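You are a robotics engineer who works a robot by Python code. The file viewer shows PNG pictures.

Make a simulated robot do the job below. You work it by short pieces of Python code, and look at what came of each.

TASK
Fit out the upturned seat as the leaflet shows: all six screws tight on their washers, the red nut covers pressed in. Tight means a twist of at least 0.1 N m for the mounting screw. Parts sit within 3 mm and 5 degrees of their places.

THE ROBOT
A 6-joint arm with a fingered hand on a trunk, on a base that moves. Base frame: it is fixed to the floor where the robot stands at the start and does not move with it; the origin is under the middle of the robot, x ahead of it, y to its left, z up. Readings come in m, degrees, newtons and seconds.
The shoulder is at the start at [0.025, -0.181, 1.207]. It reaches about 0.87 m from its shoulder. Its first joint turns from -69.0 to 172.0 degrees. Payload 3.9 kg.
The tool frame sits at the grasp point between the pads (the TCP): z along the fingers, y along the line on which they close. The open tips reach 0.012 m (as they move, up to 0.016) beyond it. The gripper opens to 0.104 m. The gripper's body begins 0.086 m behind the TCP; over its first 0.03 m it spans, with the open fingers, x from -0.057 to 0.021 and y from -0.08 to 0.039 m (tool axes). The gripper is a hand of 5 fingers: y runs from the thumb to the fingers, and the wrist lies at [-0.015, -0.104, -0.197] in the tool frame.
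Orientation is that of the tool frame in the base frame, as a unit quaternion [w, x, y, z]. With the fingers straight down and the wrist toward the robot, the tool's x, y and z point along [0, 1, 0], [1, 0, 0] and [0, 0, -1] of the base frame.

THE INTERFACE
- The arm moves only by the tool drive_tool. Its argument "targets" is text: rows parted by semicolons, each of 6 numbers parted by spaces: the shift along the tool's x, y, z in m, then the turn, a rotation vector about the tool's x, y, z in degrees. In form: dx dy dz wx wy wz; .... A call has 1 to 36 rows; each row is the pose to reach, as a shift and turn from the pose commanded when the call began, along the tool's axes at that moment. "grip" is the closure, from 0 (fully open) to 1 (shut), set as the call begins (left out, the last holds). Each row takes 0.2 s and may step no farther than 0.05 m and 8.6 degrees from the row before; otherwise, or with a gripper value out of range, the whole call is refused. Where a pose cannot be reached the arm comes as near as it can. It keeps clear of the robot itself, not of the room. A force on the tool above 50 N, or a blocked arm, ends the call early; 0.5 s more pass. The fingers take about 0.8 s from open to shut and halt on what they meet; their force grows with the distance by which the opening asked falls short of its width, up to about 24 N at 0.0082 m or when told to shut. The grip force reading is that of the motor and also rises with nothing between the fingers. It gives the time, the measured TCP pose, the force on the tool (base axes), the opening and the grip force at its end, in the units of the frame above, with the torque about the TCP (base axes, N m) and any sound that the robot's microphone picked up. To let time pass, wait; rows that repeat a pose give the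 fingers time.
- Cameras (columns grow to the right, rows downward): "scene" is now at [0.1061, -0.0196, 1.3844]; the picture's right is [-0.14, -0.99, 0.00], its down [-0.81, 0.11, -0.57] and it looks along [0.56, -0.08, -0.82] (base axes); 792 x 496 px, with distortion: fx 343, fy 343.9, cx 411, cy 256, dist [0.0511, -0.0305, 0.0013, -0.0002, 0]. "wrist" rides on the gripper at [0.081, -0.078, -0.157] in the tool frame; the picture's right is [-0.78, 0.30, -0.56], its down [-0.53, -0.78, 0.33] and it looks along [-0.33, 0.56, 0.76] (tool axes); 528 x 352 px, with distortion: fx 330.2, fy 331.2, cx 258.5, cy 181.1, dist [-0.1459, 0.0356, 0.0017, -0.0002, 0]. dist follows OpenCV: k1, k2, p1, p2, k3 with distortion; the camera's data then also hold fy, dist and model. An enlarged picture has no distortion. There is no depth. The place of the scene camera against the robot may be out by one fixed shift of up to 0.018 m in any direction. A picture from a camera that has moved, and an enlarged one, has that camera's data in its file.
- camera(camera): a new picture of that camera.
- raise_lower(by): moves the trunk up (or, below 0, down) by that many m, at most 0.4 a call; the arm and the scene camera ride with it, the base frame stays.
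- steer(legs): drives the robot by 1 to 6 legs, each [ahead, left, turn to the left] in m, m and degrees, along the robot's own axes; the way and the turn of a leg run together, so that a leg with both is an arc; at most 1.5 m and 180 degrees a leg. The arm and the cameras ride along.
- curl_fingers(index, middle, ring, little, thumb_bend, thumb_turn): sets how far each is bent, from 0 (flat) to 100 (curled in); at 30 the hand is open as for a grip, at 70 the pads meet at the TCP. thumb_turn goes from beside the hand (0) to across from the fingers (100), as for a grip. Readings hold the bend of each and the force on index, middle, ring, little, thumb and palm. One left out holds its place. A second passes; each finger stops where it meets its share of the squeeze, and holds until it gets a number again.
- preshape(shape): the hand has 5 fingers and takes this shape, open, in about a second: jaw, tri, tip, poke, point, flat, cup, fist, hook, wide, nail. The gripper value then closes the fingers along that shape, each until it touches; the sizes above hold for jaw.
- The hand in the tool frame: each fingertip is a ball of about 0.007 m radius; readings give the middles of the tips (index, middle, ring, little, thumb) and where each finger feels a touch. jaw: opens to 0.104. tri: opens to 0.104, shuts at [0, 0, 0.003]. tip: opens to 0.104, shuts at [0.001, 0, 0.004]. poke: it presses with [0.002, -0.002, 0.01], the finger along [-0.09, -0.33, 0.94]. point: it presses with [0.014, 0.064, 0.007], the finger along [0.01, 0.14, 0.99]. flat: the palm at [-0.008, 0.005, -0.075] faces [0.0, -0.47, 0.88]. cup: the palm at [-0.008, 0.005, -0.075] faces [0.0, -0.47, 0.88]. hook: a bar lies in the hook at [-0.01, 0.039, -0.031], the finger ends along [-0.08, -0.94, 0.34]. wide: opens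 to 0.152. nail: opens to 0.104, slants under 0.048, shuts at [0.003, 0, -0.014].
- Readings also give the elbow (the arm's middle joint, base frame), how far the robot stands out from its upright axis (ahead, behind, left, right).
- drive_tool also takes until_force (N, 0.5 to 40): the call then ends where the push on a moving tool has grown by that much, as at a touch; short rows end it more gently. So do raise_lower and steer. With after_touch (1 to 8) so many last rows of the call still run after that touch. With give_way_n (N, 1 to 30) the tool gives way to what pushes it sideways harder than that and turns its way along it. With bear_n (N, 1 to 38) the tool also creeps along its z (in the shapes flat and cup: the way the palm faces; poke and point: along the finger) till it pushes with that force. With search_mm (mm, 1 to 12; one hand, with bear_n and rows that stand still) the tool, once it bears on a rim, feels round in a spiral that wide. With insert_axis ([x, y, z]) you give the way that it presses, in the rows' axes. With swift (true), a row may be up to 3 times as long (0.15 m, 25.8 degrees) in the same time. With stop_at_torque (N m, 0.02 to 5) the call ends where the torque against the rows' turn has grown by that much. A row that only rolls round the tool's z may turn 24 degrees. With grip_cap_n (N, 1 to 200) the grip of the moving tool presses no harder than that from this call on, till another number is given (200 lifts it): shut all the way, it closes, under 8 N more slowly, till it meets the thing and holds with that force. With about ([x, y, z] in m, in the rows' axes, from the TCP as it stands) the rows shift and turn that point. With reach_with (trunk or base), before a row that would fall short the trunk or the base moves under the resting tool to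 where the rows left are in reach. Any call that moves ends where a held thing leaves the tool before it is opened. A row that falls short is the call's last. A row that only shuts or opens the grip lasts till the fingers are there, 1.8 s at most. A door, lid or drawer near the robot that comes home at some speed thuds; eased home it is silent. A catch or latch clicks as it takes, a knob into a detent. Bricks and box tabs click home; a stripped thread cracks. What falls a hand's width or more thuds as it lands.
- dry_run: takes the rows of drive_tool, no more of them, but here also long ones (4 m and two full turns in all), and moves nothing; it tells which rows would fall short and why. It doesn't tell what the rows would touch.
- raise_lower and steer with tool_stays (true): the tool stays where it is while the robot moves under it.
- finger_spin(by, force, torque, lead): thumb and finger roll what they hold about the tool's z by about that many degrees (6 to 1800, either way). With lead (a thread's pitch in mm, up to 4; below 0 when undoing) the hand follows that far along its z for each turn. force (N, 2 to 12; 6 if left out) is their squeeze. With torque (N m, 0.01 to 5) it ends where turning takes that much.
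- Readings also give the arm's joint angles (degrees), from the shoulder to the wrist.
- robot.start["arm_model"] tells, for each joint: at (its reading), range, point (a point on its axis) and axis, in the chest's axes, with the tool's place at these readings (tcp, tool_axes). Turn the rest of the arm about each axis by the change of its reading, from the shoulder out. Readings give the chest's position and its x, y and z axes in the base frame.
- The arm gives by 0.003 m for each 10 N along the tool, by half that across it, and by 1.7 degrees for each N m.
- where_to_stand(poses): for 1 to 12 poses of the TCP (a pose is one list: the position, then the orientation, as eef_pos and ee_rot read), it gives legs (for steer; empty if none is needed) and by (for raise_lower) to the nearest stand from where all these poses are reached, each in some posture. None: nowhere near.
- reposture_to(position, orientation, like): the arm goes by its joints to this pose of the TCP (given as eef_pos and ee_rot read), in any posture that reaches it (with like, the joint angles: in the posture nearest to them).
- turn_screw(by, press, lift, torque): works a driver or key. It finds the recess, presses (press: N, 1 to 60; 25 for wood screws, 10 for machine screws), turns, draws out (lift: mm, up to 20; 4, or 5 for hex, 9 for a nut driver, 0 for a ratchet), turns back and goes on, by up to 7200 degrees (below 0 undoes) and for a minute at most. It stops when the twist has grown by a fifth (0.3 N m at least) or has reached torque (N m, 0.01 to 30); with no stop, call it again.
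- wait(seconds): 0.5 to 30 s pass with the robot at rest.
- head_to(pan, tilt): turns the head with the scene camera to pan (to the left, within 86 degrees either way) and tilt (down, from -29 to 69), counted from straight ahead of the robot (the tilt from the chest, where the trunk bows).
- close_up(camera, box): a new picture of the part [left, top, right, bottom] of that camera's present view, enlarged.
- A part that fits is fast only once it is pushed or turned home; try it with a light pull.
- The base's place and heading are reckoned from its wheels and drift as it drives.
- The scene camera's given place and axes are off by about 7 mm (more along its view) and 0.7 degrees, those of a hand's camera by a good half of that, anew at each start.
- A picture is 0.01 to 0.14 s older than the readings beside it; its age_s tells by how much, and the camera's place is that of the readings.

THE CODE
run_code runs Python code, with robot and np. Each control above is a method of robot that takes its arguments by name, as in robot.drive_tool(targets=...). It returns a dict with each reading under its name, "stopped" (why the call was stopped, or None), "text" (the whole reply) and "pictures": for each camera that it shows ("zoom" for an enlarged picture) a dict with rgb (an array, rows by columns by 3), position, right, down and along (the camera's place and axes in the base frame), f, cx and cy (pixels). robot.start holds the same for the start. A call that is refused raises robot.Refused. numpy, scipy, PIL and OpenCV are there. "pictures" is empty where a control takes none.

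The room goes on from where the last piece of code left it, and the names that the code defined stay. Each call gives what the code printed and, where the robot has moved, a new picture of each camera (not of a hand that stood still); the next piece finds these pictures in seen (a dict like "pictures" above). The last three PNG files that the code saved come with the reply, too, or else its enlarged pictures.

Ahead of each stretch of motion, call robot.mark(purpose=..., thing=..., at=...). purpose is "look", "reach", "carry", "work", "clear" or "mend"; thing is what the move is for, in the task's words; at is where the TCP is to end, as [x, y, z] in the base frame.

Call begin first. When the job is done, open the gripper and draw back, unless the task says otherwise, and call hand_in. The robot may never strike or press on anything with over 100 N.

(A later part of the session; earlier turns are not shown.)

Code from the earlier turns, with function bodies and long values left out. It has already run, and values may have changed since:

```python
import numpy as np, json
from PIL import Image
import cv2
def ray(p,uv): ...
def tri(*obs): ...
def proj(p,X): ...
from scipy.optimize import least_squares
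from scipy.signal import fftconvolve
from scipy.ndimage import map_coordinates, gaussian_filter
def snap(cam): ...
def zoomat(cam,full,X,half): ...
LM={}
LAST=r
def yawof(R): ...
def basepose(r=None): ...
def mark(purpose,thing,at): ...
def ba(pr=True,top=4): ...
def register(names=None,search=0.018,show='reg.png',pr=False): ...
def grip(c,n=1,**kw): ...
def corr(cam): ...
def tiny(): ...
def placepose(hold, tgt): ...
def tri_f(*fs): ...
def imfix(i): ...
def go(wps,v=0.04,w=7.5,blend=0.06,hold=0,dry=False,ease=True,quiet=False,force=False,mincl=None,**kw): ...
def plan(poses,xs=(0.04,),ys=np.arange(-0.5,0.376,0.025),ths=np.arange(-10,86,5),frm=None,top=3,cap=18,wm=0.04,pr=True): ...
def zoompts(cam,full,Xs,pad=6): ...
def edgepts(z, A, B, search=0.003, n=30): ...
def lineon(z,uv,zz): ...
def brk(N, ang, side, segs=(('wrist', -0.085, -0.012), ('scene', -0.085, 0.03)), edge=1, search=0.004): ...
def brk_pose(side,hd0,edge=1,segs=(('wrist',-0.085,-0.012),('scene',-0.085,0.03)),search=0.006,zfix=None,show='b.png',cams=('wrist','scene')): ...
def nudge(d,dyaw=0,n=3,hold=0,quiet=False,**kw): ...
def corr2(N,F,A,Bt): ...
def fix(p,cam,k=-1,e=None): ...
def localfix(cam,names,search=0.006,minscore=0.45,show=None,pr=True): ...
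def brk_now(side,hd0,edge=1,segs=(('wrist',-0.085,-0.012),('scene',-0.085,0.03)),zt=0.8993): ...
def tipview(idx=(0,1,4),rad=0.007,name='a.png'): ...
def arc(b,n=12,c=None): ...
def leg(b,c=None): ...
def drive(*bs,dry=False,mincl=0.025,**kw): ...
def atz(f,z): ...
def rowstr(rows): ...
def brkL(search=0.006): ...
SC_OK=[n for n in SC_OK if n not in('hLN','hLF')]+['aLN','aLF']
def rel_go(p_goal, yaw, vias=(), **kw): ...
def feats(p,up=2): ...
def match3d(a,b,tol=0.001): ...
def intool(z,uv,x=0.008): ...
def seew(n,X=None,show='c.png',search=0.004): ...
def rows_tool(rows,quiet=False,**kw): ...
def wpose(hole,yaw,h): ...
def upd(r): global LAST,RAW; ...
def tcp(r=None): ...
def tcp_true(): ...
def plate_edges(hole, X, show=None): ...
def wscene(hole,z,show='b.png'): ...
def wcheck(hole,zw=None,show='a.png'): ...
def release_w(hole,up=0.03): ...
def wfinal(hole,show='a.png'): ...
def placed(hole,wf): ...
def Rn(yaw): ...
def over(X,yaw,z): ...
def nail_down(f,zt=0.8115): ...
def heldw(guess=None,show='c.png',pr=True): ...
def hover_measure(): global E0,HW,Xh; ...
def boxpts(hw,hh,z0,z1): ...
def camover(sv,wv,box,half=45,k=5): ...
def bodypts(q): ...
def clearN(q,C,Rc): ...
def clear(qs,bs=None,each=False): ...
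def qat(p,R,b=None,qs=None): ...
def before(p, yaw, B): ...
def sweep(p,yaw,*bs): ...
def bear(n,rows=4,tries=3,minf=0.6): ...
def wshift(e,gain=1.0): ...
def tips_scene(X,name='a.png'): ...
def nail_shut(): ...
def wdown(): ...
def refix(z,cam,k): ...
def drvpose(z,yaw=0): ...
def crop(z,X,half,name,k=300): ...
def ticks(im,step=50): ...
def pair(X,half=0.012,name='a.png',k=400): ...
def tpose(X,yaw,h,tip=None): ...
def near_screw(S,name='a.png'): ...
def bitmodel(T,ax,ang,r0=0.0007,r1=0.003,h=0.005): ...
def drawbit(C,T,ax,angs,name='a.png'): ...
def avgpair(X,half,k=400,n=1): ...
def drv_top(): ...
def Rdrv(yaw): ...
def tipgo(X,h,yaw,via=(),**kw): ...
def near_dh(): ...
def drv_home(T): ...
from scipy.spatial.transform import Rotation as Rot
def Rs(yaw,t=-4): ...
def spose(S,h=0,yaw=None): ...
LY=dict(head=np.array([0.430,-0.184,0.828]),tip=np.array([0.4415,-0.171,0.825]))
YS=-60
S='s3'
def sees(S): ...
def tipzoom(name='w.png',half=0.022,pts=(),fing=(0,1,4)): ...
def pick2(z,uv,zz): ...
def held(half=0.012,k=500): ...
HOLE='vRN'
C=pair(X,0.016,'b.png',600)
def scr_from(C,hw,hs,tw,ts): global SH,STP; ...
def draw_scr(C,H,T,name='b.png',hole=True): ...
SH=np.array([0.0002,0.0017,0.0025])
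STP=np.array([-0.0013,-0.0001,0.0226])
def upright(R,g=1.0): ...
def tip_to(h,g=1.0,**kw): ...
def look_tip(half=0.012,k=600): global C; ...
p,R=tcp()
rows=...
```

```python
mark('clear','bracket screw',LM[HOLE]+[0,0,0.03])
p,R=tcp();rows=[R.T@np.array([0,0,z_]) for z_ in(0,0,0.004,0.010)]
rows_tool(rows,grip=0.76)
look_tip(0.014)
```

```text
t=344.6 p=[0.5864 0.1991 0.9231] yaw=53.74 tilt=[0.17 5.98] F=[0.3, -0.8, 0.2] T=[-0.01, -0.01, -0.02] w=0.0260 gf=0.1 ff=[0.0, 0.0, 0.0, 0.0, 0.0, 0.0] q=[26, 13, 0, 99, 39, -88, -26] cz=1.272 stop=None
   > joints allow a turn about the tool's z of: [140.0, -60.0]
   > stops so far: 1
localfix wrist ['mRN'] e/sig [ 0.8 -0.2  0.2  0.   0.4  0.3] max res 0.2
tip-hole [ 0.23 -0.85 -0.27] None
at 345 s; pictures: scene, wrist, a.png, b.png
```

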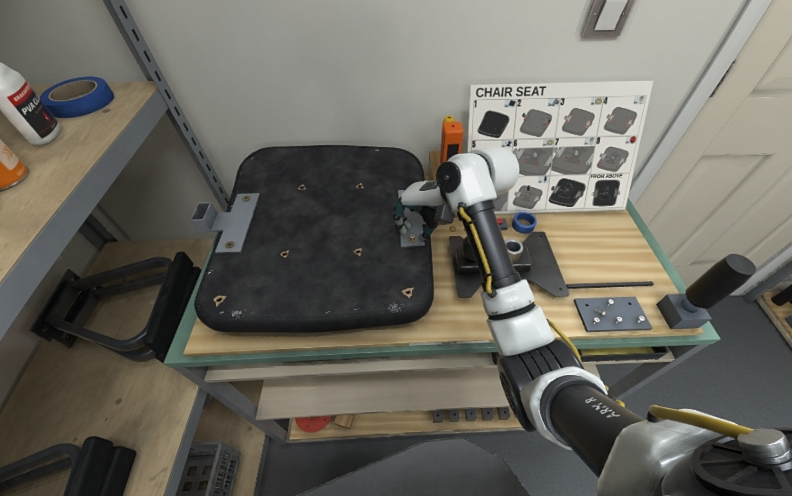

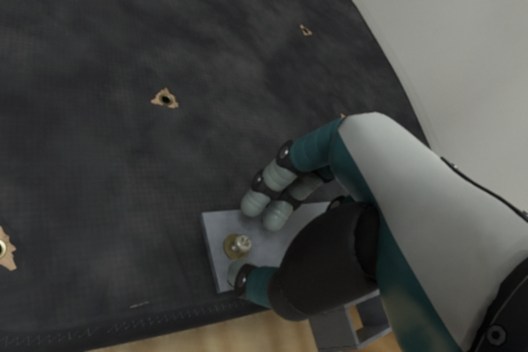

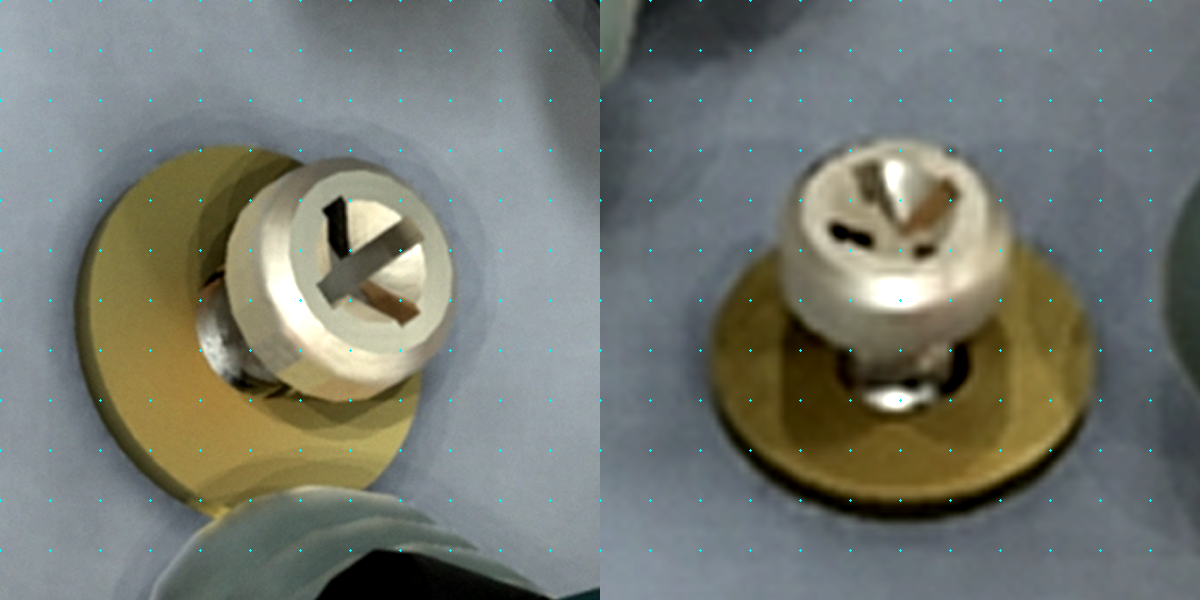

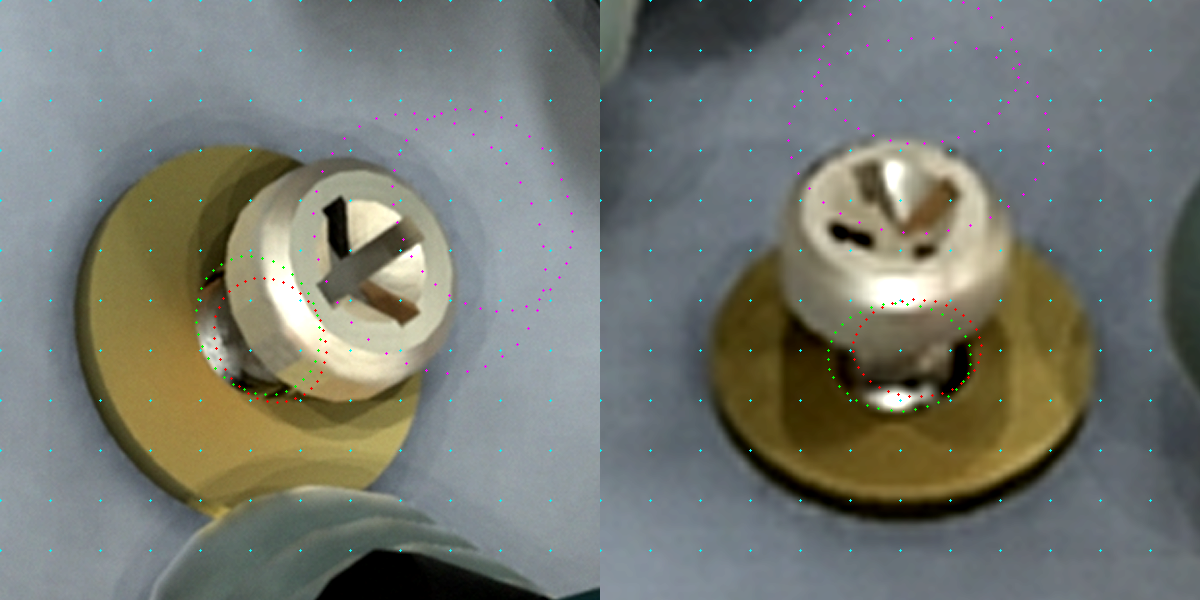

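```python
SC_OK.remove('vRN')
print('head',tri((C['wrist'],(367,260)),(C['scene'],(296,205))))
b0=basepose();print(b0)
for H_,ys in(('vRF',(45,55,65)),('vLN',(70,80,90)),('vLF',(70,80,90))):
    for y in ys:
        print(H_,y);plan([(LM[H_]+[0,0,0.014],Rs(y)),(LM[H_]+[0,0,0.06],Rs(y))],xs=(b0[0],),ys=(b0[1],),top=1)
        plan([(LM[H_]+[0,0,0.014],Rs(y)),(LM[H_]+[0,0,0.06],Rs(y))],xs=(0.0,0.04),top=1)
# room between the tips and the lying screw
def room(S_,y):
    R=Rs(y);p=spose(S_,0,y);m=9
    for a in np.linspace(0,1,5):
        for t,r in(([0.009,0.019-0.012*a,0.004],0.007),([-0.009,0.019-0.012*a,0.004],0.007),([0,-0.019+0.009*a,0.003],0.0088)):
            X=p+R@np.array(t)
            m=min(m,np.linalg.norm((X-LY['head'])[:2])-r-0.0062,np.linalg.norm((X-LY['tip'])[:2])-r-0.003)
    return m
for S_ in('s2','s4','s5','s6'): print(S_,[(y,round(room(S_,y)*1000,1)) for y in(0,-15,-30,-45,-60,-75)])
```

```text
head (array([0.5876, 0.2023, 0.9113]), [0.0001833052340478034, 0.00018330523404778447])
[ 0.0037  0.2452 17.1126]
vRF 45
[ 0.0037  0.2452 15.    ] margin 19 clr 0.042 [[54, 7, 0, 49, 28, -68, -37], [55, 7, 0, 55, 27, -74, -34]]
[ 0.    0.25 15.  ] margin 20 clr 0.042 [[55, 8, 0, 47, 29, -67, -38], [56, 8, 0, 53, 28, -74, -35]]
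vRF 55
[ 0.0037  0.2452 15.    ] margin 15 clr 0.030 [[60, 9, 0, 38, 35, -69, -51], [60, 9, 0, 46, 34, -76, -46]]
[ 0.    0.25 15.  ] margin 15 clr 0.030 [[62, 9, 0, 34, 36, -68, -52], [61, 9, 0, 44, 35, -75, -47]]
vRF 65
[ 0.0037  0.2452 20.    ] margin 8 clr 0.017 [[61, 15, 0, 35, 43, -74, -61], [60, 16, 0, 45, 42, -81, -55]]
[ 0.    0.25 20.  ] margin 8 clr 0.017 [[64, 16, 0, 30, 43, -73, -63], [62, 16, 0, 42, 42, -80, -56]]
vLN 70
[ 0.0037  0.2452 50.    ] margin 19 clr 0.079 [[38, 7, 0, 76, 21, -75, -21], [41, 7, 0, 80, 20, -81, -19]]
[ 0.    0.35 40.  ] margin 18 clr 0.072 [[33, 6, 0, 85, 25, -81, -27], [36, 6, 0, 89, 25, -87, -24]]
vLN 80
[ 0.0037  0.2452 50.    ] margin 21 clr 0.085 [[40, 9, 0, 73, 29, -77, -31], [43, 10, 0, 77, 29, -83, -28]]
[ 0.    0.35 40.  ] margin 20 clr 0.076 [[36, 8, 0, 82, 33, -84, -36], [39, 9, 0, 86, 34, -90, -33]]
vLN 90
[ 0.0037  0.2452 50.    ] margin 23 clr 0.095 [[43, 11, 0, 68, 36, -80, -42], [46, 11, 0, 72, 36, -86, -38]]
[ 0.     0.375 35.   ] margin 18 clr 0.088 [[41, 6, 0, 75, 38, -89, -50], [43, 6, 0, 79, 39, -95, -46]]
vLF 70
[ 0.0037  0.2452 65.    ] margin 18 clr 0.124 [[50, 33, 0, 44, 42, -62, -32], [50, 35, 0, 52, 41, -68, -28]]
[ 0.04   0.375 35.   ] margin 20 clr 0.124 [[55, 8, 0, 48, 32, -70, -42], [56, 8, 0, 54, 31, -76, -39]]
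vLF 80
[ 0.0037  0.2452 75.    ] margin 15 clr 0.124 [[37, 49, 0, 50, 62, -63, -38], [37, 52, 0, 57, 63, -68, -33]]
[ 0.04  0.35 40.  ] margin 20 clr 0.124 [[59, 12, 0, 39, 39, -71, -53], [59, 13, 0, 48, 38, -78, -48]]
vLF 90
[ 0.0037  0.2452 80.    ] margin 10 clr 0.124 [[36, 56, 0, 43, 75, -67, -53], [33, 60, 0, 52, 76, -69, -46]]
[ 0.04   0.375 45.   ] margin 22 clr 0.124 [[55, 22, 0, 45, 49, -79, -61], [55, 23, 0, 52, 48, -85, -55]]
s2 [(0, np.float64(3.1)), (-15, np.float64(-1.5)), (-30, np.float64(-4.3)), (-45, np.float64(-3.7)), (-60, np.float64(-0.1)), (-75, np.float64(2.5))]
s4 [(0, np.float64(0.4)), (-15, np.float64(1.1)), (-30, np.float64(-1.8)), (-45, np.float64(-1.2)), (-60, np.float64(0.1)), (-75, np.float64(-0.9))]
s5 [(0, np.float64(-4.9)), (-15, np.float64(-1.4)), (-30, np.float64(0.6)), (-45, np.float64(2.9)), (-60, np.float64(5.7)), (-75, np.float64(4.2))]
s6 [(0, np.float64(40.1)), (-15, np.float64(42.5)), (-30, np.float64(44.8)), (-45, np.float64(41.7)), (-60, np.float64(37.0)), (-75, np.float64(33.1))]
at 345 s; pictures: none, as the robot has not moved
```

```python
def sil(c,X,shank=0.0136):
    a=np.linspace(0,2*np.pi,40,endpoint=False);ci=np.c_[np.cos(a),np.sin(a),0*a];m=np.zeros(c['rgb'].shape[:2],np.uint8)
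    for P in(np.vstack([X+0.0045*ci,X-[0,0,0.0013]+0.0055*ci,X-[0,0,0.0046]+0.0055*ci]),np.vstack([X-[0,0,0.0046]+0.0026*ci,X-[0,0,shank]+0.003*ci])):
        cv2.fillConvexPoly(m,cv2.convexHull(np.round(proj(c,P)*8).astype(np.int32)),1,shift=3)
    return m
def find_screw(X,name='a.png'):
    z=zoomat('wrist',snap('wrist'),X,0.016);c=crop(z,X,0.016,None,400)
    u=proj(z,X)[0];a=c['f']/z['f'];raw=cv2.warpAffine(np.ascontiguousarray(z['rgb']),np.array([[a,0,200-a*u[0]],[0,a,200-a*u[1]]]),(400,400)).astype(float)
    w=(raw[...,0]-raw[...,2])/(raw.sum(2)/3+10);m=gaussian_filter(np.clip((w+0.07)/0.06,-1,1),1.5)
    s=sil(c,X);k=s.astype(float)-(cv2.dilate(s,np.ones((17,17),np.uint8))-s)*1.0
    sc=fftconvolve(m,k[::-1,::-1],'same');I,J=np.mgrid[:400,:400];sc[np.hypot(I-200,J-200)>60]=-1e9;i,j=np.unravel_index(sc.argmax(),sc.shape)
    o,dv=ray(c,(j+.5-.5,i+.5-.5));Y=o+dv*(X[2]-o[2])/dv[2];im=c['rgb'].copy()
    cs,_=cv2.findContours(sil(c,Y),cv2.RETR_EXTERNAL,cv2.CHAIN_APPROX_NONE)
    for q in cs[0][::6,0]: im[q[1],q[0]]=(255,0,255)
    Image.fromarray(np.hstack([im,np.repeat(((m+1)*127)[...,None],3,2).astype(np.uint8)])).save(name)
    p,R=tcp_true();t=R.T@(Y-p);print('screw',Y,'off LM',((Y-X)*1000).round(1),'in tool',(t*1000).round(2),'score %.2f'%(sc.max()/np.abs(k).sum()));return t
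def to_screw(S_,y,hz=0.962,gr=0.78):
    global S,YS
    S,YS=S_,y;B=np.array([0.003,0.245,-6.]);mark('reach','bracket screw',spose(S))
    P=spose(S)+[0,0.02,0];P[2]=hz;pb,yb=before(P,YS+5,B);p,R=tcp()
    go([(np.r_[p[:2],max(hz-0.008,p[2]+0.005)],R),(pb,Rs(yb))],grip=gr,quiet=True);drive(B);register(show=None);ba(pr=False)
    go([(spose(S,0.05),Rs(YS)),(spose(S,0.019),Rs(YS))])
    localfix('wrist',[n for n in['s2','s3','s4','s5','s6','kN'] if n in SC_OK],0.006,0.6)
    return find_screw(LM[S])
SC_OK.remove('s6')
t=to_screw('s6',-48)
```

```text
sweep clearance 0.074 hand-column at step 19, base max x 0.004, tcp x max 0.568 end [ 0.415 -0.227  0.963] yaw -43 | base [ 0.0013  0.2438 -6.3874]
t=349.1 p=[ 0.4123 -0.2298  0.9639] yaw=-43.50 tilt=[ 2.94 -2.9 ] F=[0.7, -0.1, 0.3] T=[0.0, 0.01, 0.0] w=0.0204 gf=0.1 ff=[0.1, 0.0, 0.0, 0.0, 0.0, 0.0] q=[9, 33, 0, 115, 7, -90, 44] cz=1.272 stop=None
   > stops so far: 1
registered on 14/14: shift at base [-1.1 -1.9] mm, turn 0.43 deg, rms 0.14 mm; out: []
t=351.0 p=[ 0.4144 -0.2463  0.8539] yaw=-47.76 tilt=[ 2.82 -2.84] F=[0.5, 0.6, -0.7] T=[-0.01, 0.02, 0.01] w=0.0204 gf=0.1 ff=[0.1, 0.1, 0.1, 0.0, 0.1, 0.0] q=[5, 26, 0, 100, -3, -73, 47] cz=1.272 stop=None
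   > joints allow a turn about the tool's z of: [100.0, -170.0]
   > stops so far: 1
localfix wrist ['s2', 's4', 's5'] e/sig [ 1.5 -1.6  0.7  1.1  4.3  0.8] max res 1.6
screw [ 0.4146 -0.2465  0.8356] off LM [0.4 0.2 0. ] in tool [-3.24  0.14 18.13] score 0.81
at 351 s; pictures: scene, wrist, a.png
```

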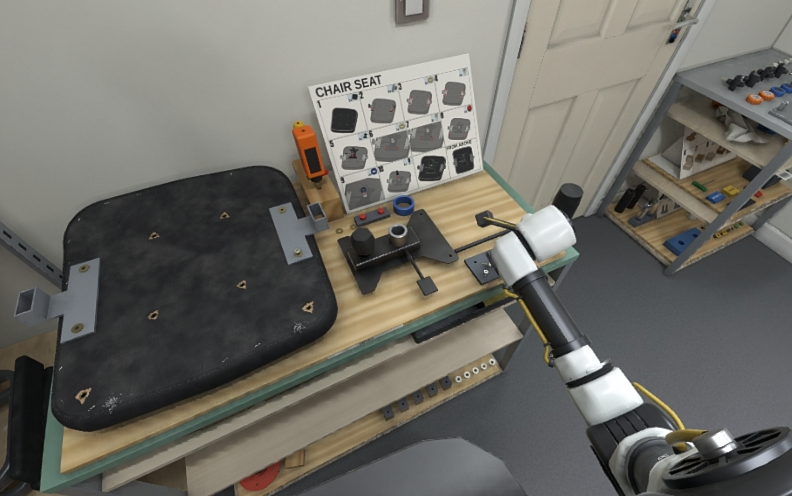

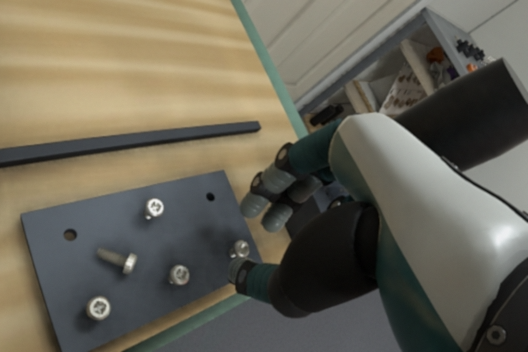

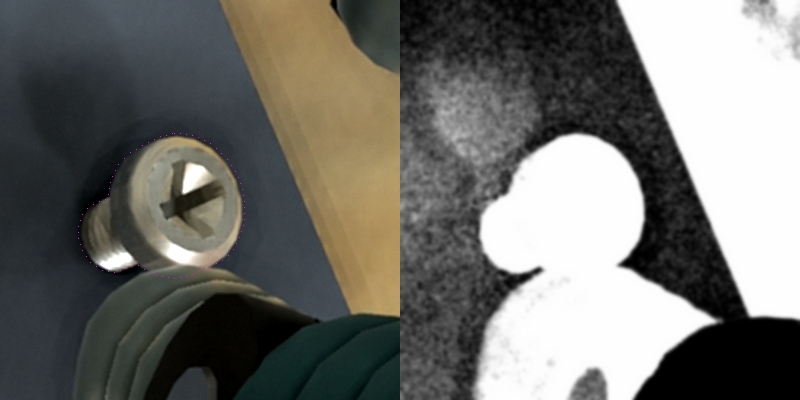

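```python
HT=np.array([-0.0008,0.0010,0.0006])
def pick_screw(t):
    d=t-HT
    rows_tool([[d[0]*a,d[1]*a,d[2]*b] for a,b in[(0.6,0.25),(1,0.6),(1,0.87),(1,1)]])
    A=held(0.016);r=grip(1.0,grip_cap_n=4);T=r.get('touch');print(T)
    Image.fromarray(np.hstack([ticks(a['rgb']) for a in(A,held(0.016))])).save('a.png')
    return T is not None and all(T[i] is not None for i in(0,1,4))
ok=pick_screw(t)
```

```text
t=352.1 p=[ 0.414  -0.2482  0.8389] yaw=-47.90 tilt=[ 2.68 -2.93] F=[-0.3, 0.5, 0.2] T=[0.01, 0.01, -0.03] w=0.0204 gf=0.1 ff=[0.1, 0.0, 0.0, 0.0, 0.0, 0.1] q=[4, 26, 0, 97, -4, -70, 48] cz=1.272 stop=None
   > joints allow a turn about the tool's z of: [140.0, -160.0]
   > stops so far: 1
t=353.5 p=[ 0.4141 -0.2482  0.8391] yaw=-47.90 tilt=[ 2.72 -2.93] F=[-0.3, 0.3, 0.1] T=[-0.03, 0.01, 0.0] w=0.0015 gf=3.9 ff=[2.4, 2.7, 0.0, 0.0, 3.8, 0.0] q=[4, 26, 0, 97, -4, -70, 48] cz=1.272 stop=None
   > mean force: [0.12, 0.06, 0.16]
   > touch: [[0.0054, 0.0053, 0.0054], [-0.0041, 0.0062, 0.0052], -, -, [-0.0008, -0.003, 0.0037]]
   > joints allow a turn about the tool's z of: [140.0, -160.0]
   > stops so far: 1
   tips [[0.0089, 0.0081, 0.0038], [-0.0089, 0.008, 0.0035], [-0.025, -0.0065, -0.0594], [-0.0362, -0.0086, -0.0642], [0.0003, -0.0082, 0.0029]]
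[[0.0054, 0.0053, 0.0054], [-0.0041, 0.0062, 0.0052], None, None, [-0.0008, -0.003, 0.0037]]
at 353 s; pictures: scene, wrist, a.png
```

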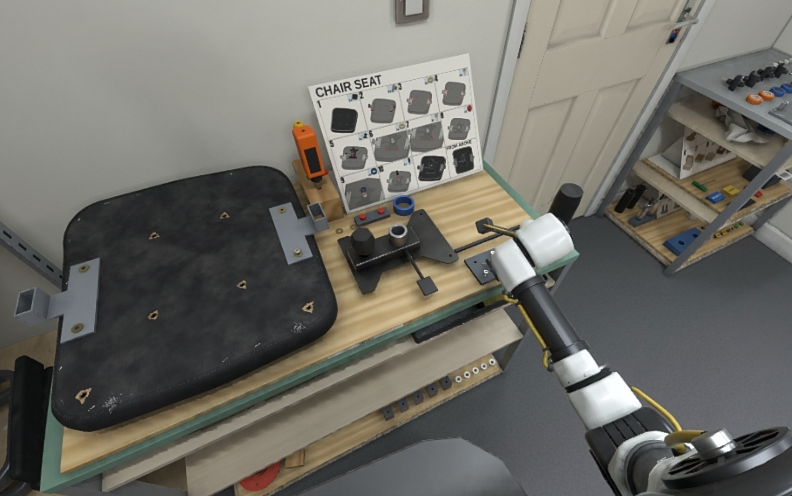

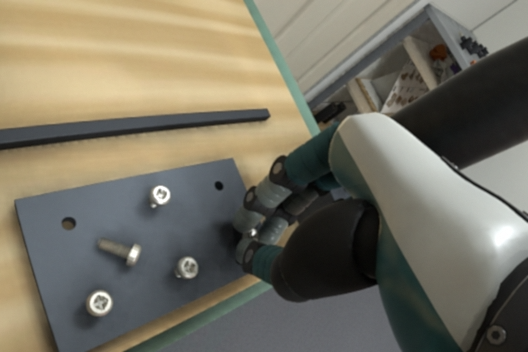

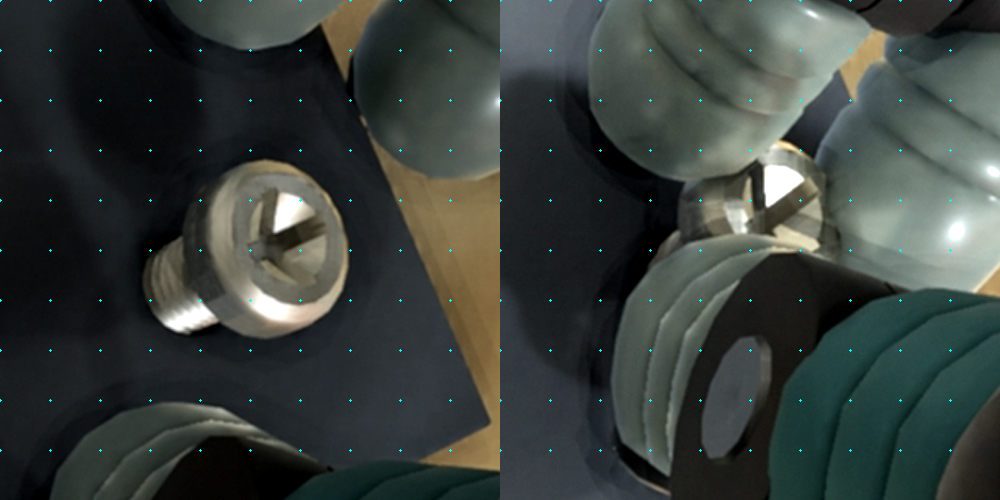

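```python
rows_tool([[0,0,0],[0,0,0.0022]],grip=0.87)
A=held(0.016);r=grip(1.0,grip_cap_n=4);print(r.get('touch'))
Image.fromarray(np.hstack([ticks(a['rgb']) for a in(A,held(0.016))])).save('a.png')
```

```text
t=355.5 p=[ 0.4133 -0.2484  0.8355] yaw=-47.80 tilt=[ 2.86 -2.85] F=[-0.5, 0.1, 2.9] T=[0.06, 0.05, 0.04] w=0.0131 gf=0.0 ff=[0.0, 0.0, 0.0, 0.0, 3.4, 0.0] q=[4, 26, 0, 97, -4, -70, 48] cz=1.272 stop=None
   > touch: [-, -, -, -, [0.0029, -0.0177, 0.0119]]
   > joints allow a turn about the tool's z of: [140.0, -150.0]
   > stops so far: 1
t=356.9 p=[ 0.4128 -0.2479  0.8355] yaw=-47.79 tilt=[ 2.88 -2.82] F=[-0.4, -0.5, 3.2] T=[0.03, 0.0, -0.03] w=0.0001 gf=4.1 ff=[2.4, 3.9, 0.0, 0.0, 7.0, 0.0] q=[4, 26, 0, 97, -4, -70, 48] cz=1.273 stop=None
   > mean force: [-0.6, 0.74, 3.43]
   > touch: [[0.0032, 0.0031, 0.0048], [-0.0064, 0.0045, 0.0043], -, -, [0.0011, -0.0078, 0.0078]]
   > joints allow a turn about the tool's z of: [140.0, -150.0]
   > stops so far: 1
   tips [[0.0084, 0.0052, 0.0042], [-0.0088, 0.008, 0.0044], [-0.0247, -0.0068, -0.0601], [-0.0362, -0.0071, -0.0656], [0.0002, -0.0098, 0.0025]]
[[0.0032, 0.0031, 0.0048], [-0.0064, 0.0045, 0.0043], None, None, [0.0011, -0.0078, 0.0078]]
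at 357 s; pictures: scene, wrist, a.png
```

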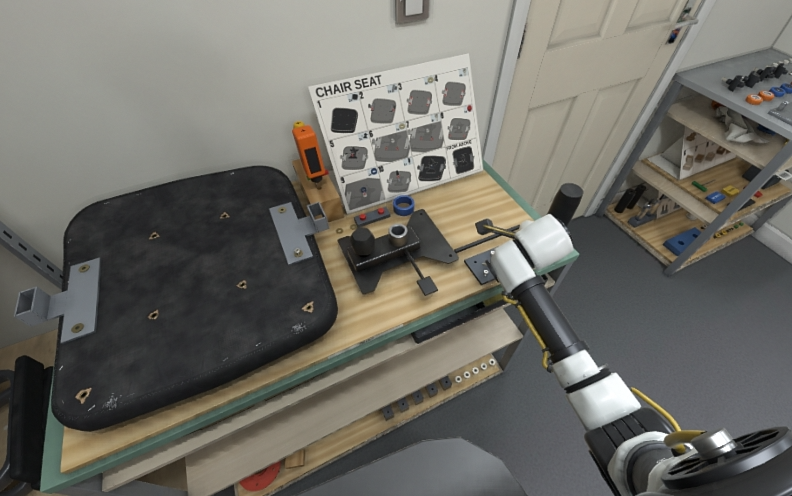

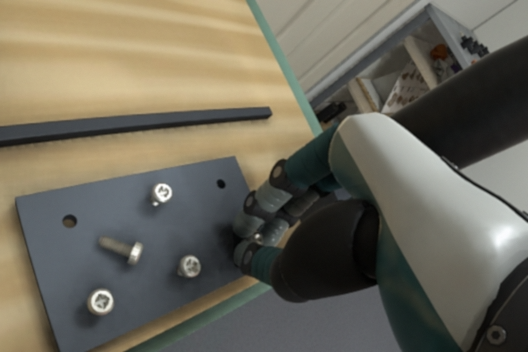

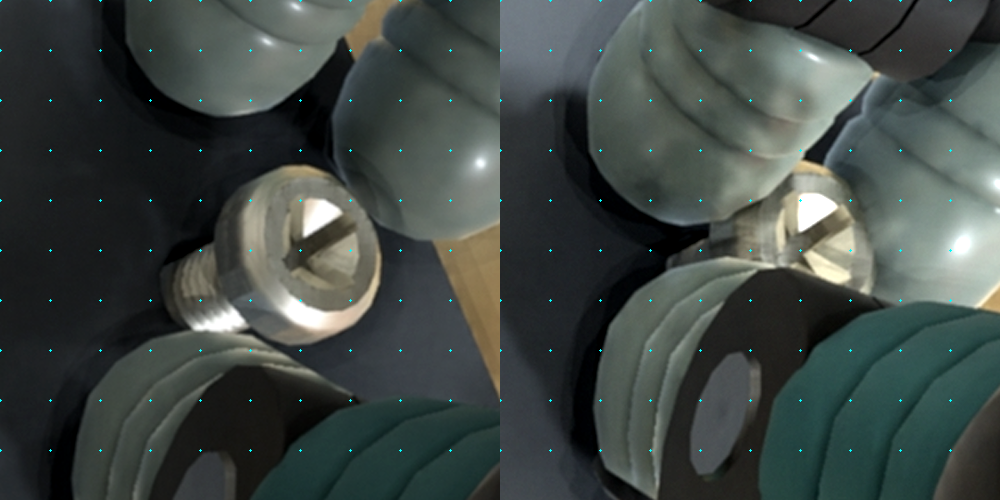

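```python
HOLE='vRF';YH=50
mark('carry','bracket screw',LM[HOLE]+[0,0,0.014])
A0=held()
def lift_screw():
    r=rows_tool([[0,0,-z_] for z_ in(0.0015,0.004,0.007,0.012,0.02,0.032)]);T=r.get('touch');print(T,r['fingertips'])
    return T is not None and all(T[i] is not None for i in(0,1,4))
rows_tool([[0,0,-z_] for z_ in(0.0015,0.003,0.005)]);print(LAST.get('touch'),LAST['fingertips']);A1=held()
Image.fromarray(np.hstack([ticks(a['rgb']) for a in(A0,A1)])).save('a.png')
```

```text
t=358.1 p=[ 0.4119 -0.2476  0.84  ] yaw=-47.90 tilt=[ 2.67 -2.93] F=[0.5, 0.6, 0.5] T=[0.01, -0.05, -0.01] w=0.0001 gf=3.9 ff=[1.8, 4.0, 0.1, 0.0, 4.2, 0.0] q=[4, 26, 0, 98, -3, -71, 48] cz=1.273 stop=None
   > touch: [[0.0032, 0.0033, 0.0041], [-0.0058, 0.0045, 0.0038], -, -, [-0.0011, -0.0037, 0.0037]]
   > joints allow a turn about the tool's z of: [140.0, -160.0]
   > stops so far: 1
[[0.0032, 0.0033, 0.0041], [-0.0058, 0.0045, 0.0038], None, None, [-0.0011, -0.0037, 0.0037]] [[0.0093, 0.0052, 0.0037], [-0.0095, 0.0079, 0.0038], [-0.0259, -0.0064, -0.0622], [-0.036, -0.006, -0.0687], [0.0002, -0.0098, 0.0025]]
at 358 s; pictures: scene, wrist, a.png
```

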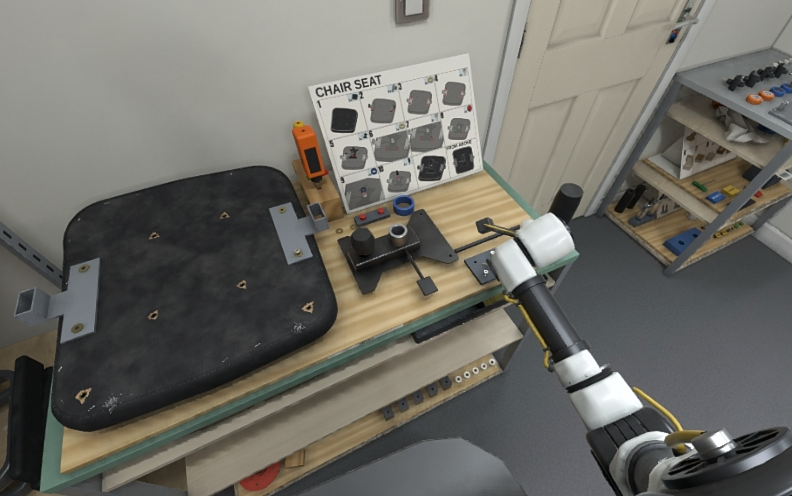

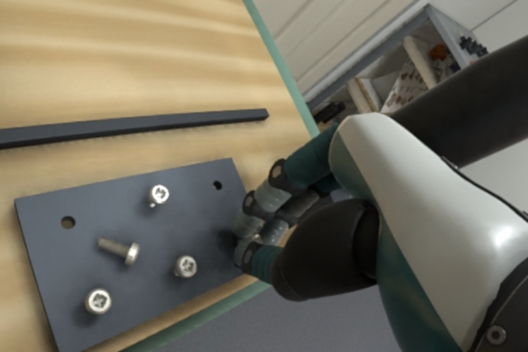

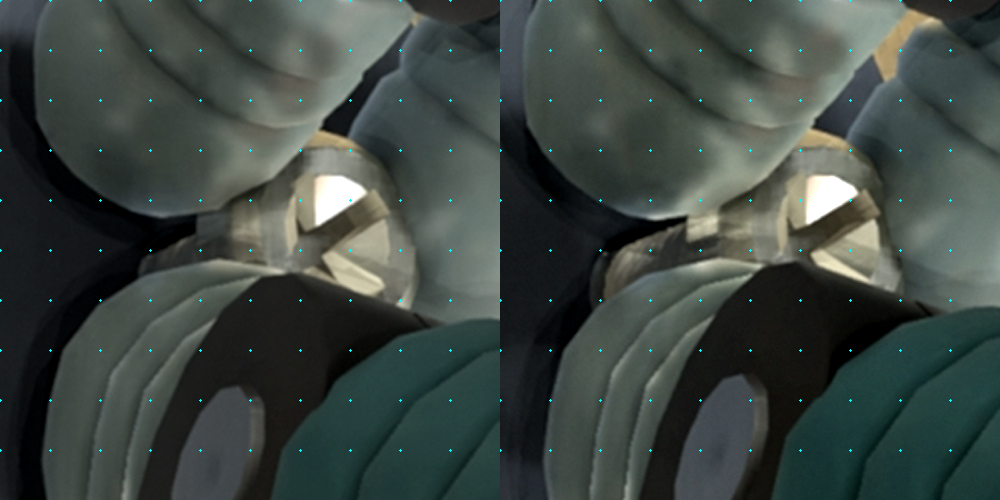

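```python
def holds():
    T=LAST.get('touch');return T is not None and all(T[i] is not None for i in(0,1,4))
def carry_screw(B,h=0.058):
    p,R=tcp();pb,yb=before(LM[HOLE]+[0,0,h],YH,B)
    go([(p+[0.01,0.03,0.06],Rs(yawof(R)+8)),(pb,Rs(yb))],quiet=True);print(LAST.get('touch'))
    assert holds()
    drive(B);register(show=None);ba(pr=False);print(LAST.get('touch'));assert holds()
    look_held()
def lmfix():
    N=[n for n in['mRN','mRF','mLN','mLF','cR','cL','vRN','vRF','vLN','vLF'] if n in SC_OK]
    localfix('wrist',N,0.005,0.55);localfix('scene',N,0.003,0.6,pr=False)
def look_held():
    global C
    lmfix();p,R=tcp_true();C=pair(p+R@np.array([0,0.001,0.013]),0.016,'a.png',600)
rows_tool([[0,0,-z_] for z_ in(0.002,0.005,0.010,0.018,0.03)]);print(LAST.get('touch'),LAST['fingertips']);A2=held()
Image.fromarray(np.hstack([ticks(a['rgb']) for a in(A1,A2)])).save('b.png')
assert holds()
carry_screw(np.array([0.003,0.245,16.]))
```

```text
t=359.4 p=[ 0.4102 -0.2451  0.8703] yaw=-47.87 tilt=[ 2.82 -2.85] F=[0.4, -0.2, -0.5] T=[-0.01, -0.02, 0.01] w=0.0001 gf=4.1 ff=[1.7, 3.9, 0.1, 0.0, 4.3, 0.0] q=[4, 28, 0, 102, -1, -76, 48] cz=1.273 stop=None
   > touch: [[0.004, 0.003, 0.0036], [-0.0064, 0.0033, 0.0044], -, -, [-0.0005, -0.0046, 0.0041]]
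   > joints allow a turn about the tool's z of: [90.0, -140.0]
   > stops so far: 1
[[0.004, 0.003, 0.0036], [-0.0064, 0.0033, 0.0044], None, None, [-0.0005, -0.0046, 0.0041]] [[0.0093, 0.0052, 0.0037], [-0.0095, 0.0079, 0.0038], [-0.0259, -0.0064, -0.0622], [-0.036, -0.006, -0.0687], [0.0002, -0.0098, 0.0025]]
[[0.0034, 0.002, 0.0029], [-0.0047, 0.0034, 0.005], None, None, [-0.0009, -0.0045, 0.0036]]
Traceback (most recent call last):
  File "code160", line 18, in <module>
    carry_screw(np.array([0.003,0.245,16.]))
    ~~~~~~~~~~~^^^^^^^^^^^^^^^^^^^^^^^^^^^^^
  File "code160", line 7, in carry_screw
    drive(B);register(show=None);ba(pr=False);print(LAST.get('touch'));assert holds()
    ~~~~~^^^
  File "code52", line 33, in drive
    if cl<mincl or A[:,0].max()>0.07 or A[:,1].max()>0.40: raise Exception('not run: '+msg)
                                                           ^^^^^^^^^^^^^^^^^^^^^^^^^^^^^^^^
Exception: not run: sweep clearance -0.005 hand-driver at step 15, base max x 0.003, tcp x max 0.729 end [0.729 0.202 0.957] yaw 50
at 363 s; pictures: scene, wrist, b.png
```

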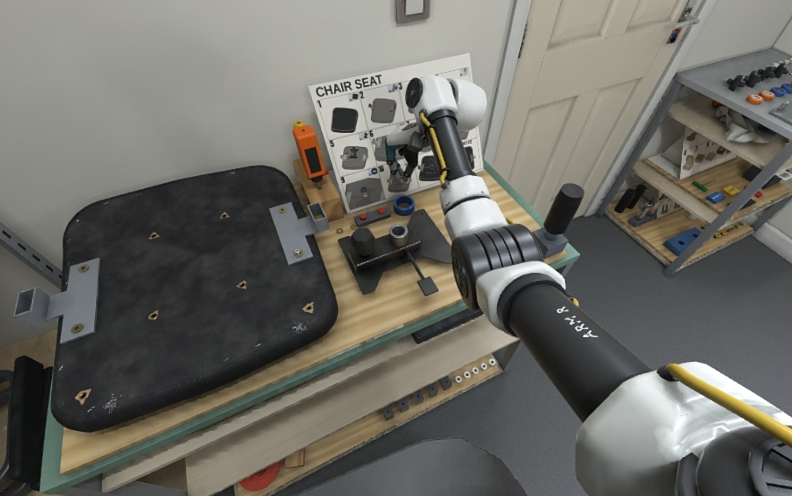

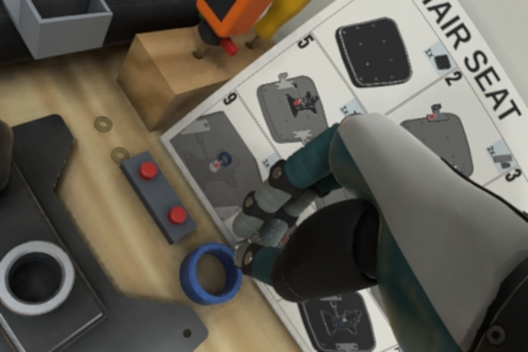

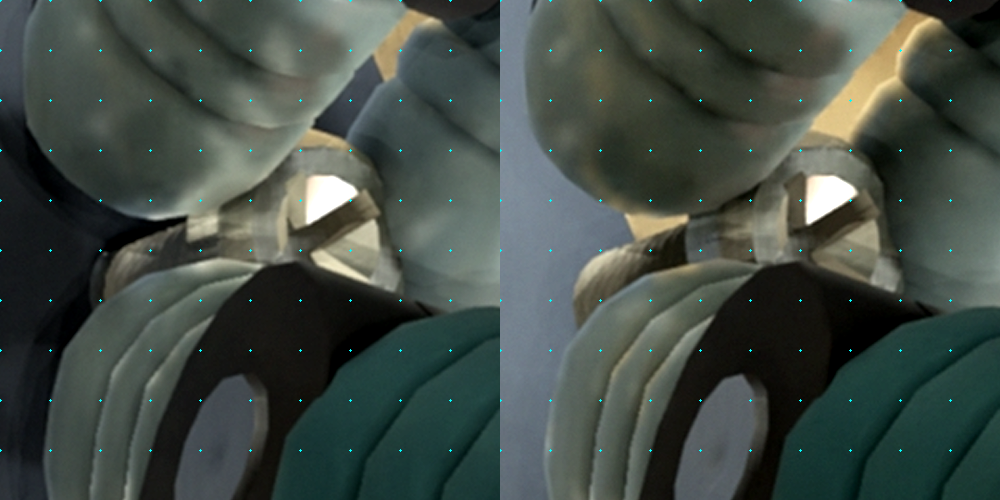

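```python
B=np.array([0.003,0.245,16.])
pb,yb=before(LM[HOLE]+[-0.05,0,0.064],YH,B);sweep(pb,yb,B)
go([(pb,Rs(yb))],quiet=True,v=0.03)
drive(B);register(show=None);ba(pr=False);print(LAST.get('touch'));assert holds()
go([(LM[HOLE]+[0,0,0.040],Rs(YH))],v=0.03)
look_held();print(LAST.get('touch'))
```

```text
[ 0.611 -0.051  0.965] 28 q [ 47.   8.   0.  72.  28. -87. -32.] err 0.0000 qual 20 (np.float64(0.03650487361644321), 'hand-driver at step 16')
sweep clearance 0.043 hand-driver at step 16, base max x 0.003, tcp x max 0.680 end [0.68  0.201 0.966] yaw 50 | base [ 0.0006  0.248  16.1566]
t=366.2 p=[0.6809 0.2031 0.9655] yaw=50.11 tilt=[2.95 3.08] F=[-0.1, -0.2, 0.5] T=[0.01, 0.04, 0.02] w=0.0002 gf=4.2 ff=[1.9, 3.9, 0.0, 0.0, 3.9, 0.1] q=[44, 9, 0, 77, 31, -85, -31] cz=1.273 stop=None
   > touch: [[0.0044, 0.0032, 0.0046], [-0.0057, 0.004, 0.0037], -, -, [-0.0002, -0.0043, 0.0047]]
   > stops so far: 1
registered on 14/14: shift at base [1.4 2.4] mm, turn -0.28 deg, rms 0.08 mm; out: []
[[0.0044, 0.0032, 0.0046], [-0.0057, 0.004, 0.0037], None, None, [-0.0002, -0.0043, 0.0047]]
t=368.0 p=[0.7275 0.2034 0.9415] yaw=49.81 tilt=[2.66 3.12] F=[-0.2, -0.3, -0.8] T=[0.01, -0.01, -0.02] w=0.0002 gf=3.9 ff=[2.1, 3.8, 0.0, 0.0, 4.0, 0.0] q=[53, 9, 0, 55, 31, -75, -39] cz=1.272 stop=None
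   > touch: [[0.0035, 0.0033, 0.0047], [-0.0054, 0.0036, 0.0041], -, -, [-0.0006, -0.0043, 0.0046]]
   > joints allow a turn about the tool's z of: [110.0, -20.0]
   > stops so far: 1
localfix wrist ['mRF', 'vRF'] e/sig [ 0.5 -0.8  0.2  0.6  0.6  0.2] max res 0.4
[[0.0035, 0.0033, 0.0047], [-0.0054, 0.0036, 0.0041], None, None, [-0.0006, -0.0043, 0.0046]]
at 368 s; pictures: scene, wrist, a.png
```

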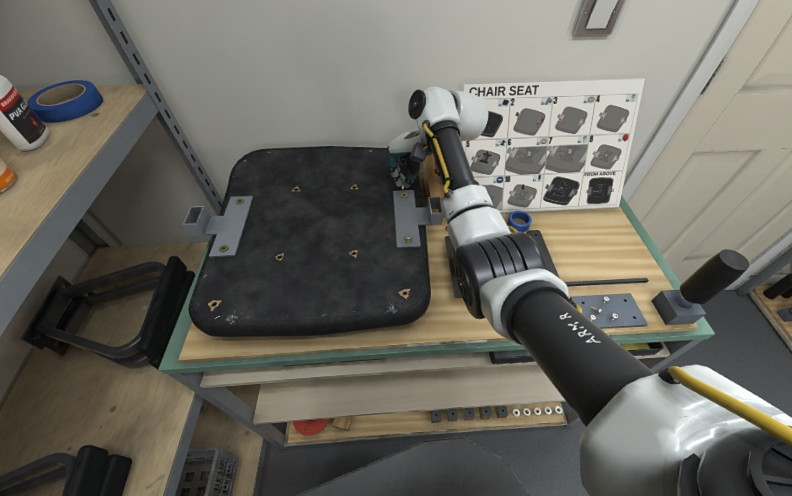

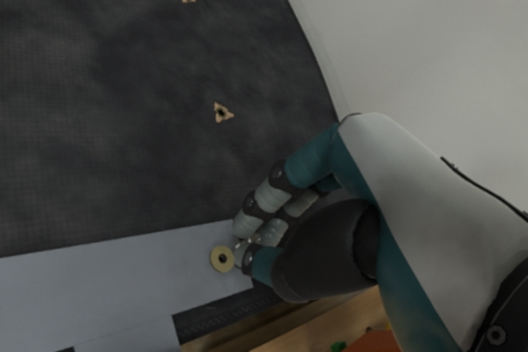

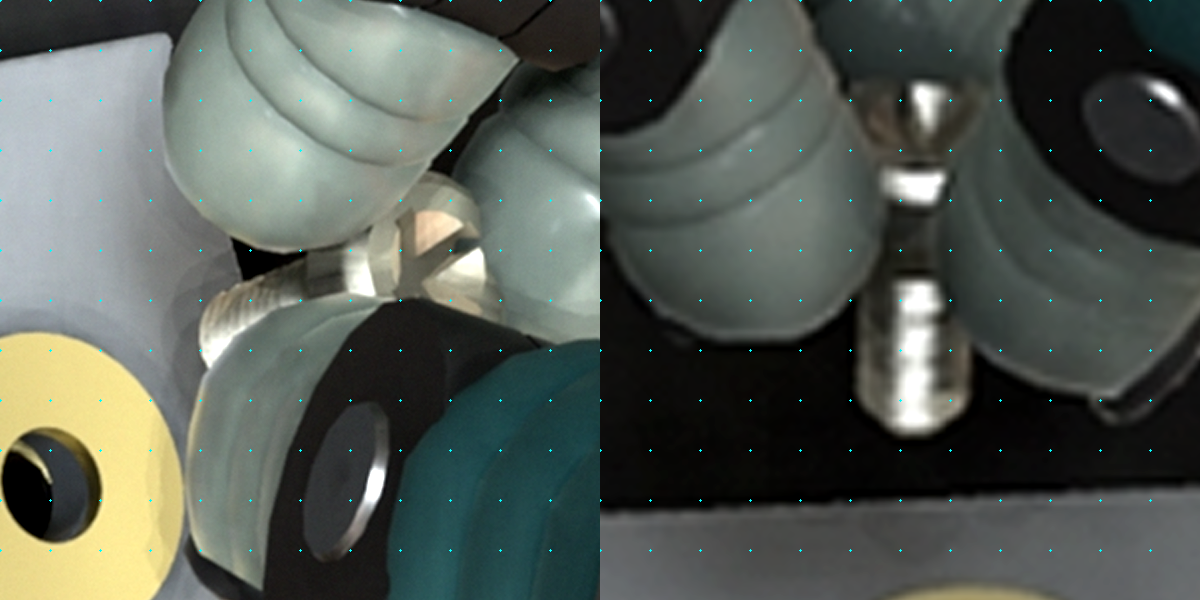

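```python
def touch_centre():
    T=np.array([LAST['touch'][i] for i in(0,1,4)]);x=least_squares(lambda c:np.r_[np.linalg.norm(T[:,:2]-c[:2],axis=1)-c[2],0.5*(c[2]-0.005)],[0,0.001,0.005]).x;return np.r_[x[:2],T[:,2].mean()]
def scr_fit(hw,hs,tw,ts):
    global SH,STP
    p,R=tcp_true();tc=touch_centre()
    def perp(X,c,uv): o,d=ray(c,uv);return ((X-o)-d*((X-o)@d))*1000
    def res(x):
        h,t,e=x[:3]/1000,x[3:6]/1000,x[6:]/1000;m=h+(t-h)*(tc[2]-h[2])/(t[2]-h[2])
        return np.r_[perp(p+R@h,C['wrist'],hw)/0.25,perp(p+R@t,C['wrist'],tw)/0.3,perp(p+R@h+e,C['scene'],hs)/0.35,perp(p+R@t+e,C['scene'],ts)/0.25,e*1000/0.6,(m-tc)[:2]*1000/0.5,(np.linalg.norm(t-h)*1000-20.3)/0.4]
    s=least_squares(res,[0,1,2,0,0,22,0,0,0]);SH,STP=s.x[:3]/1000,s.x[3:6]/1000;ax=R@(STP-SH)/np.linalg.norm(STP-SH)
    print('head',s.x[:3].round(1),'tip',s.x[3:6].round(1),'e',s.x[6:].round(1),'lean',np.degrees(ax[:2]).round(1),'max res %.1f'%np.abs(s.fun).max(),'tip-hole',((p+R@STP-LM[HOLE])*1000).round(1))
scr_fit((428,252),(318,115),(245,338),(312,407))
def look_tip(half=0.012,k=600):
    global C
    lmfix();p,R=tcp_true();C=pair(LM[HOLE]+[0,0,0.004],half,'b.png',k);draw_scr(C,p+R@SH,p+R@STP,'b.png');print('tip-hole',((p+R@STP-LM[HOLE])*1000).round(2),LAST.get('touch'))
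tip_to(0.003,0.8,v=0.012);look_tip()
```

```text
head [-0.4  1.3  1. ] tip [-1.4  1.1 21.4] e [-0.1 -0.3 -0. ] lean [4.5 1. ] max res 0.9 tip-hole [ 1.8  3.3 19.5]
t=368.8 p=[0.7283 0.2003 0.9243] yaw=49.76 tilt=[-1.05  2.05] F=[0.2, -0.8, -0.1] T=[-0.01, 0.04, -0.04] w=0.0002 gf=3.5 ff=[2.0, 4.0, 0.0, 0.0, 4.0, 0.1] q=[57, 9, 0, 46, 31, -74, -40] cz=1.272 stop=None
   > touch: [[0.0039, 0.0033, 0.0035], [-0.0059, 0.0036, 0.0042], -, -, [-0.0008, -0.0037, 0.0041]]
   > joints allow a turn about the tool's z of: [100.0, -10.0]
   > stops so far: 1
localfix wrist ['mRF'] e/sig [ 1.1 -0.3  0.5 -0.   0.6  0.4] max res 0.2
tip-hole [0.68 0.2  2.17] [[0.0039, 0.0033, 0.0035], [-0.0059, 0.0036, 0.0042], None, None, [-0.0008, -0.0037, 0.0041]]
at 369 s; pictures: scene, wrist, b.png
```

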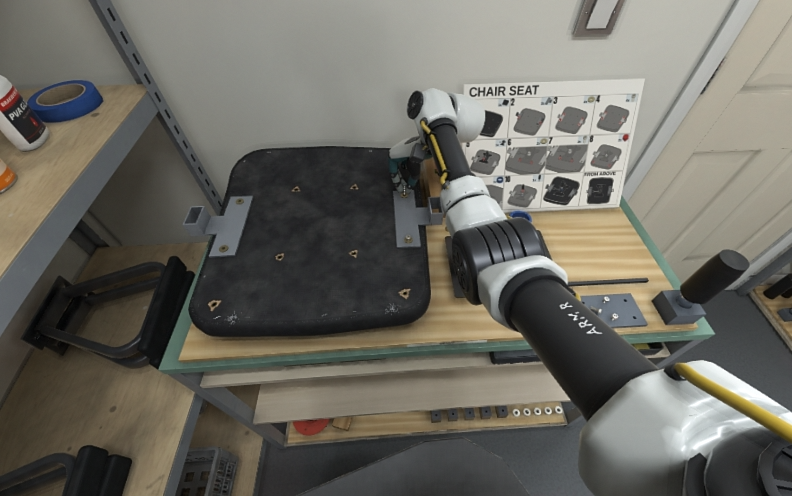

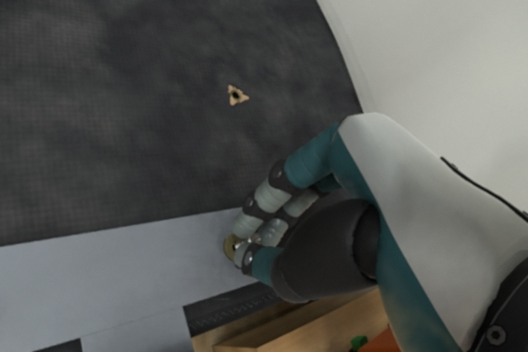

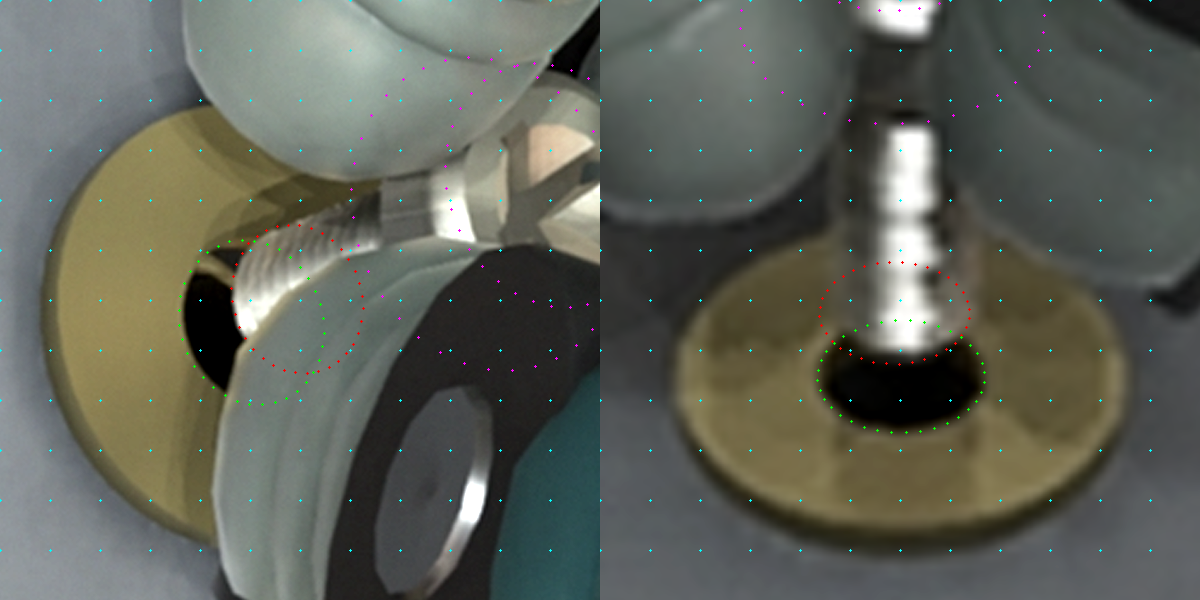

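```python
def insert(dx,dy,depth,f=2.0):
    p,R=tcp();zs=np.r_[0.0012,np.linspace(0.003,depth,5)]
    r=rows_tool([R.T@np.array([dx,dy,-z_]) for z_ in zs],until_force=f);look_tip();return r
insert(-0.0003,0,0.012);
```

```text
t=370.4 p=[0.7299 0.2    0.912 ] yaw=49.76 tilt=[-1.05  2.08] F=[-1.1, -0.1, 0.6] T=[-0.05, -0.02, 0.01] w=0.0002 gf=4.1 ff=[2.5, 4.0, 0.0, 0.0, 4.6, 0.0] q=[57, 9, 0, 43, 31, -72, -42] cz=1.272 stop=None
   > touch: [[0.0037, 0.0034, 0.0037], [-0.0047, 0.0041, 0.0046], -, -, [-0.001, -0.0047, 0.0044]]
   > joints allow a turn about the tool's z of: [100.0, -10.0]
   > stops so far: 1
localfix wrist ['mRF'] e/sig [ 1.8 -0.3  1.  -0.1  0.9  0.6] max res 0.3
tip-hole [  2.2    0.59 -10.  ] [[0.0037, 0.0034, 0.0037], [-0.0047, 0.0041, 0.0046], None, None, [-0.001, -0.0047, 0.0044]]
at 370 s; pictures: scene, wrist, b.png
```

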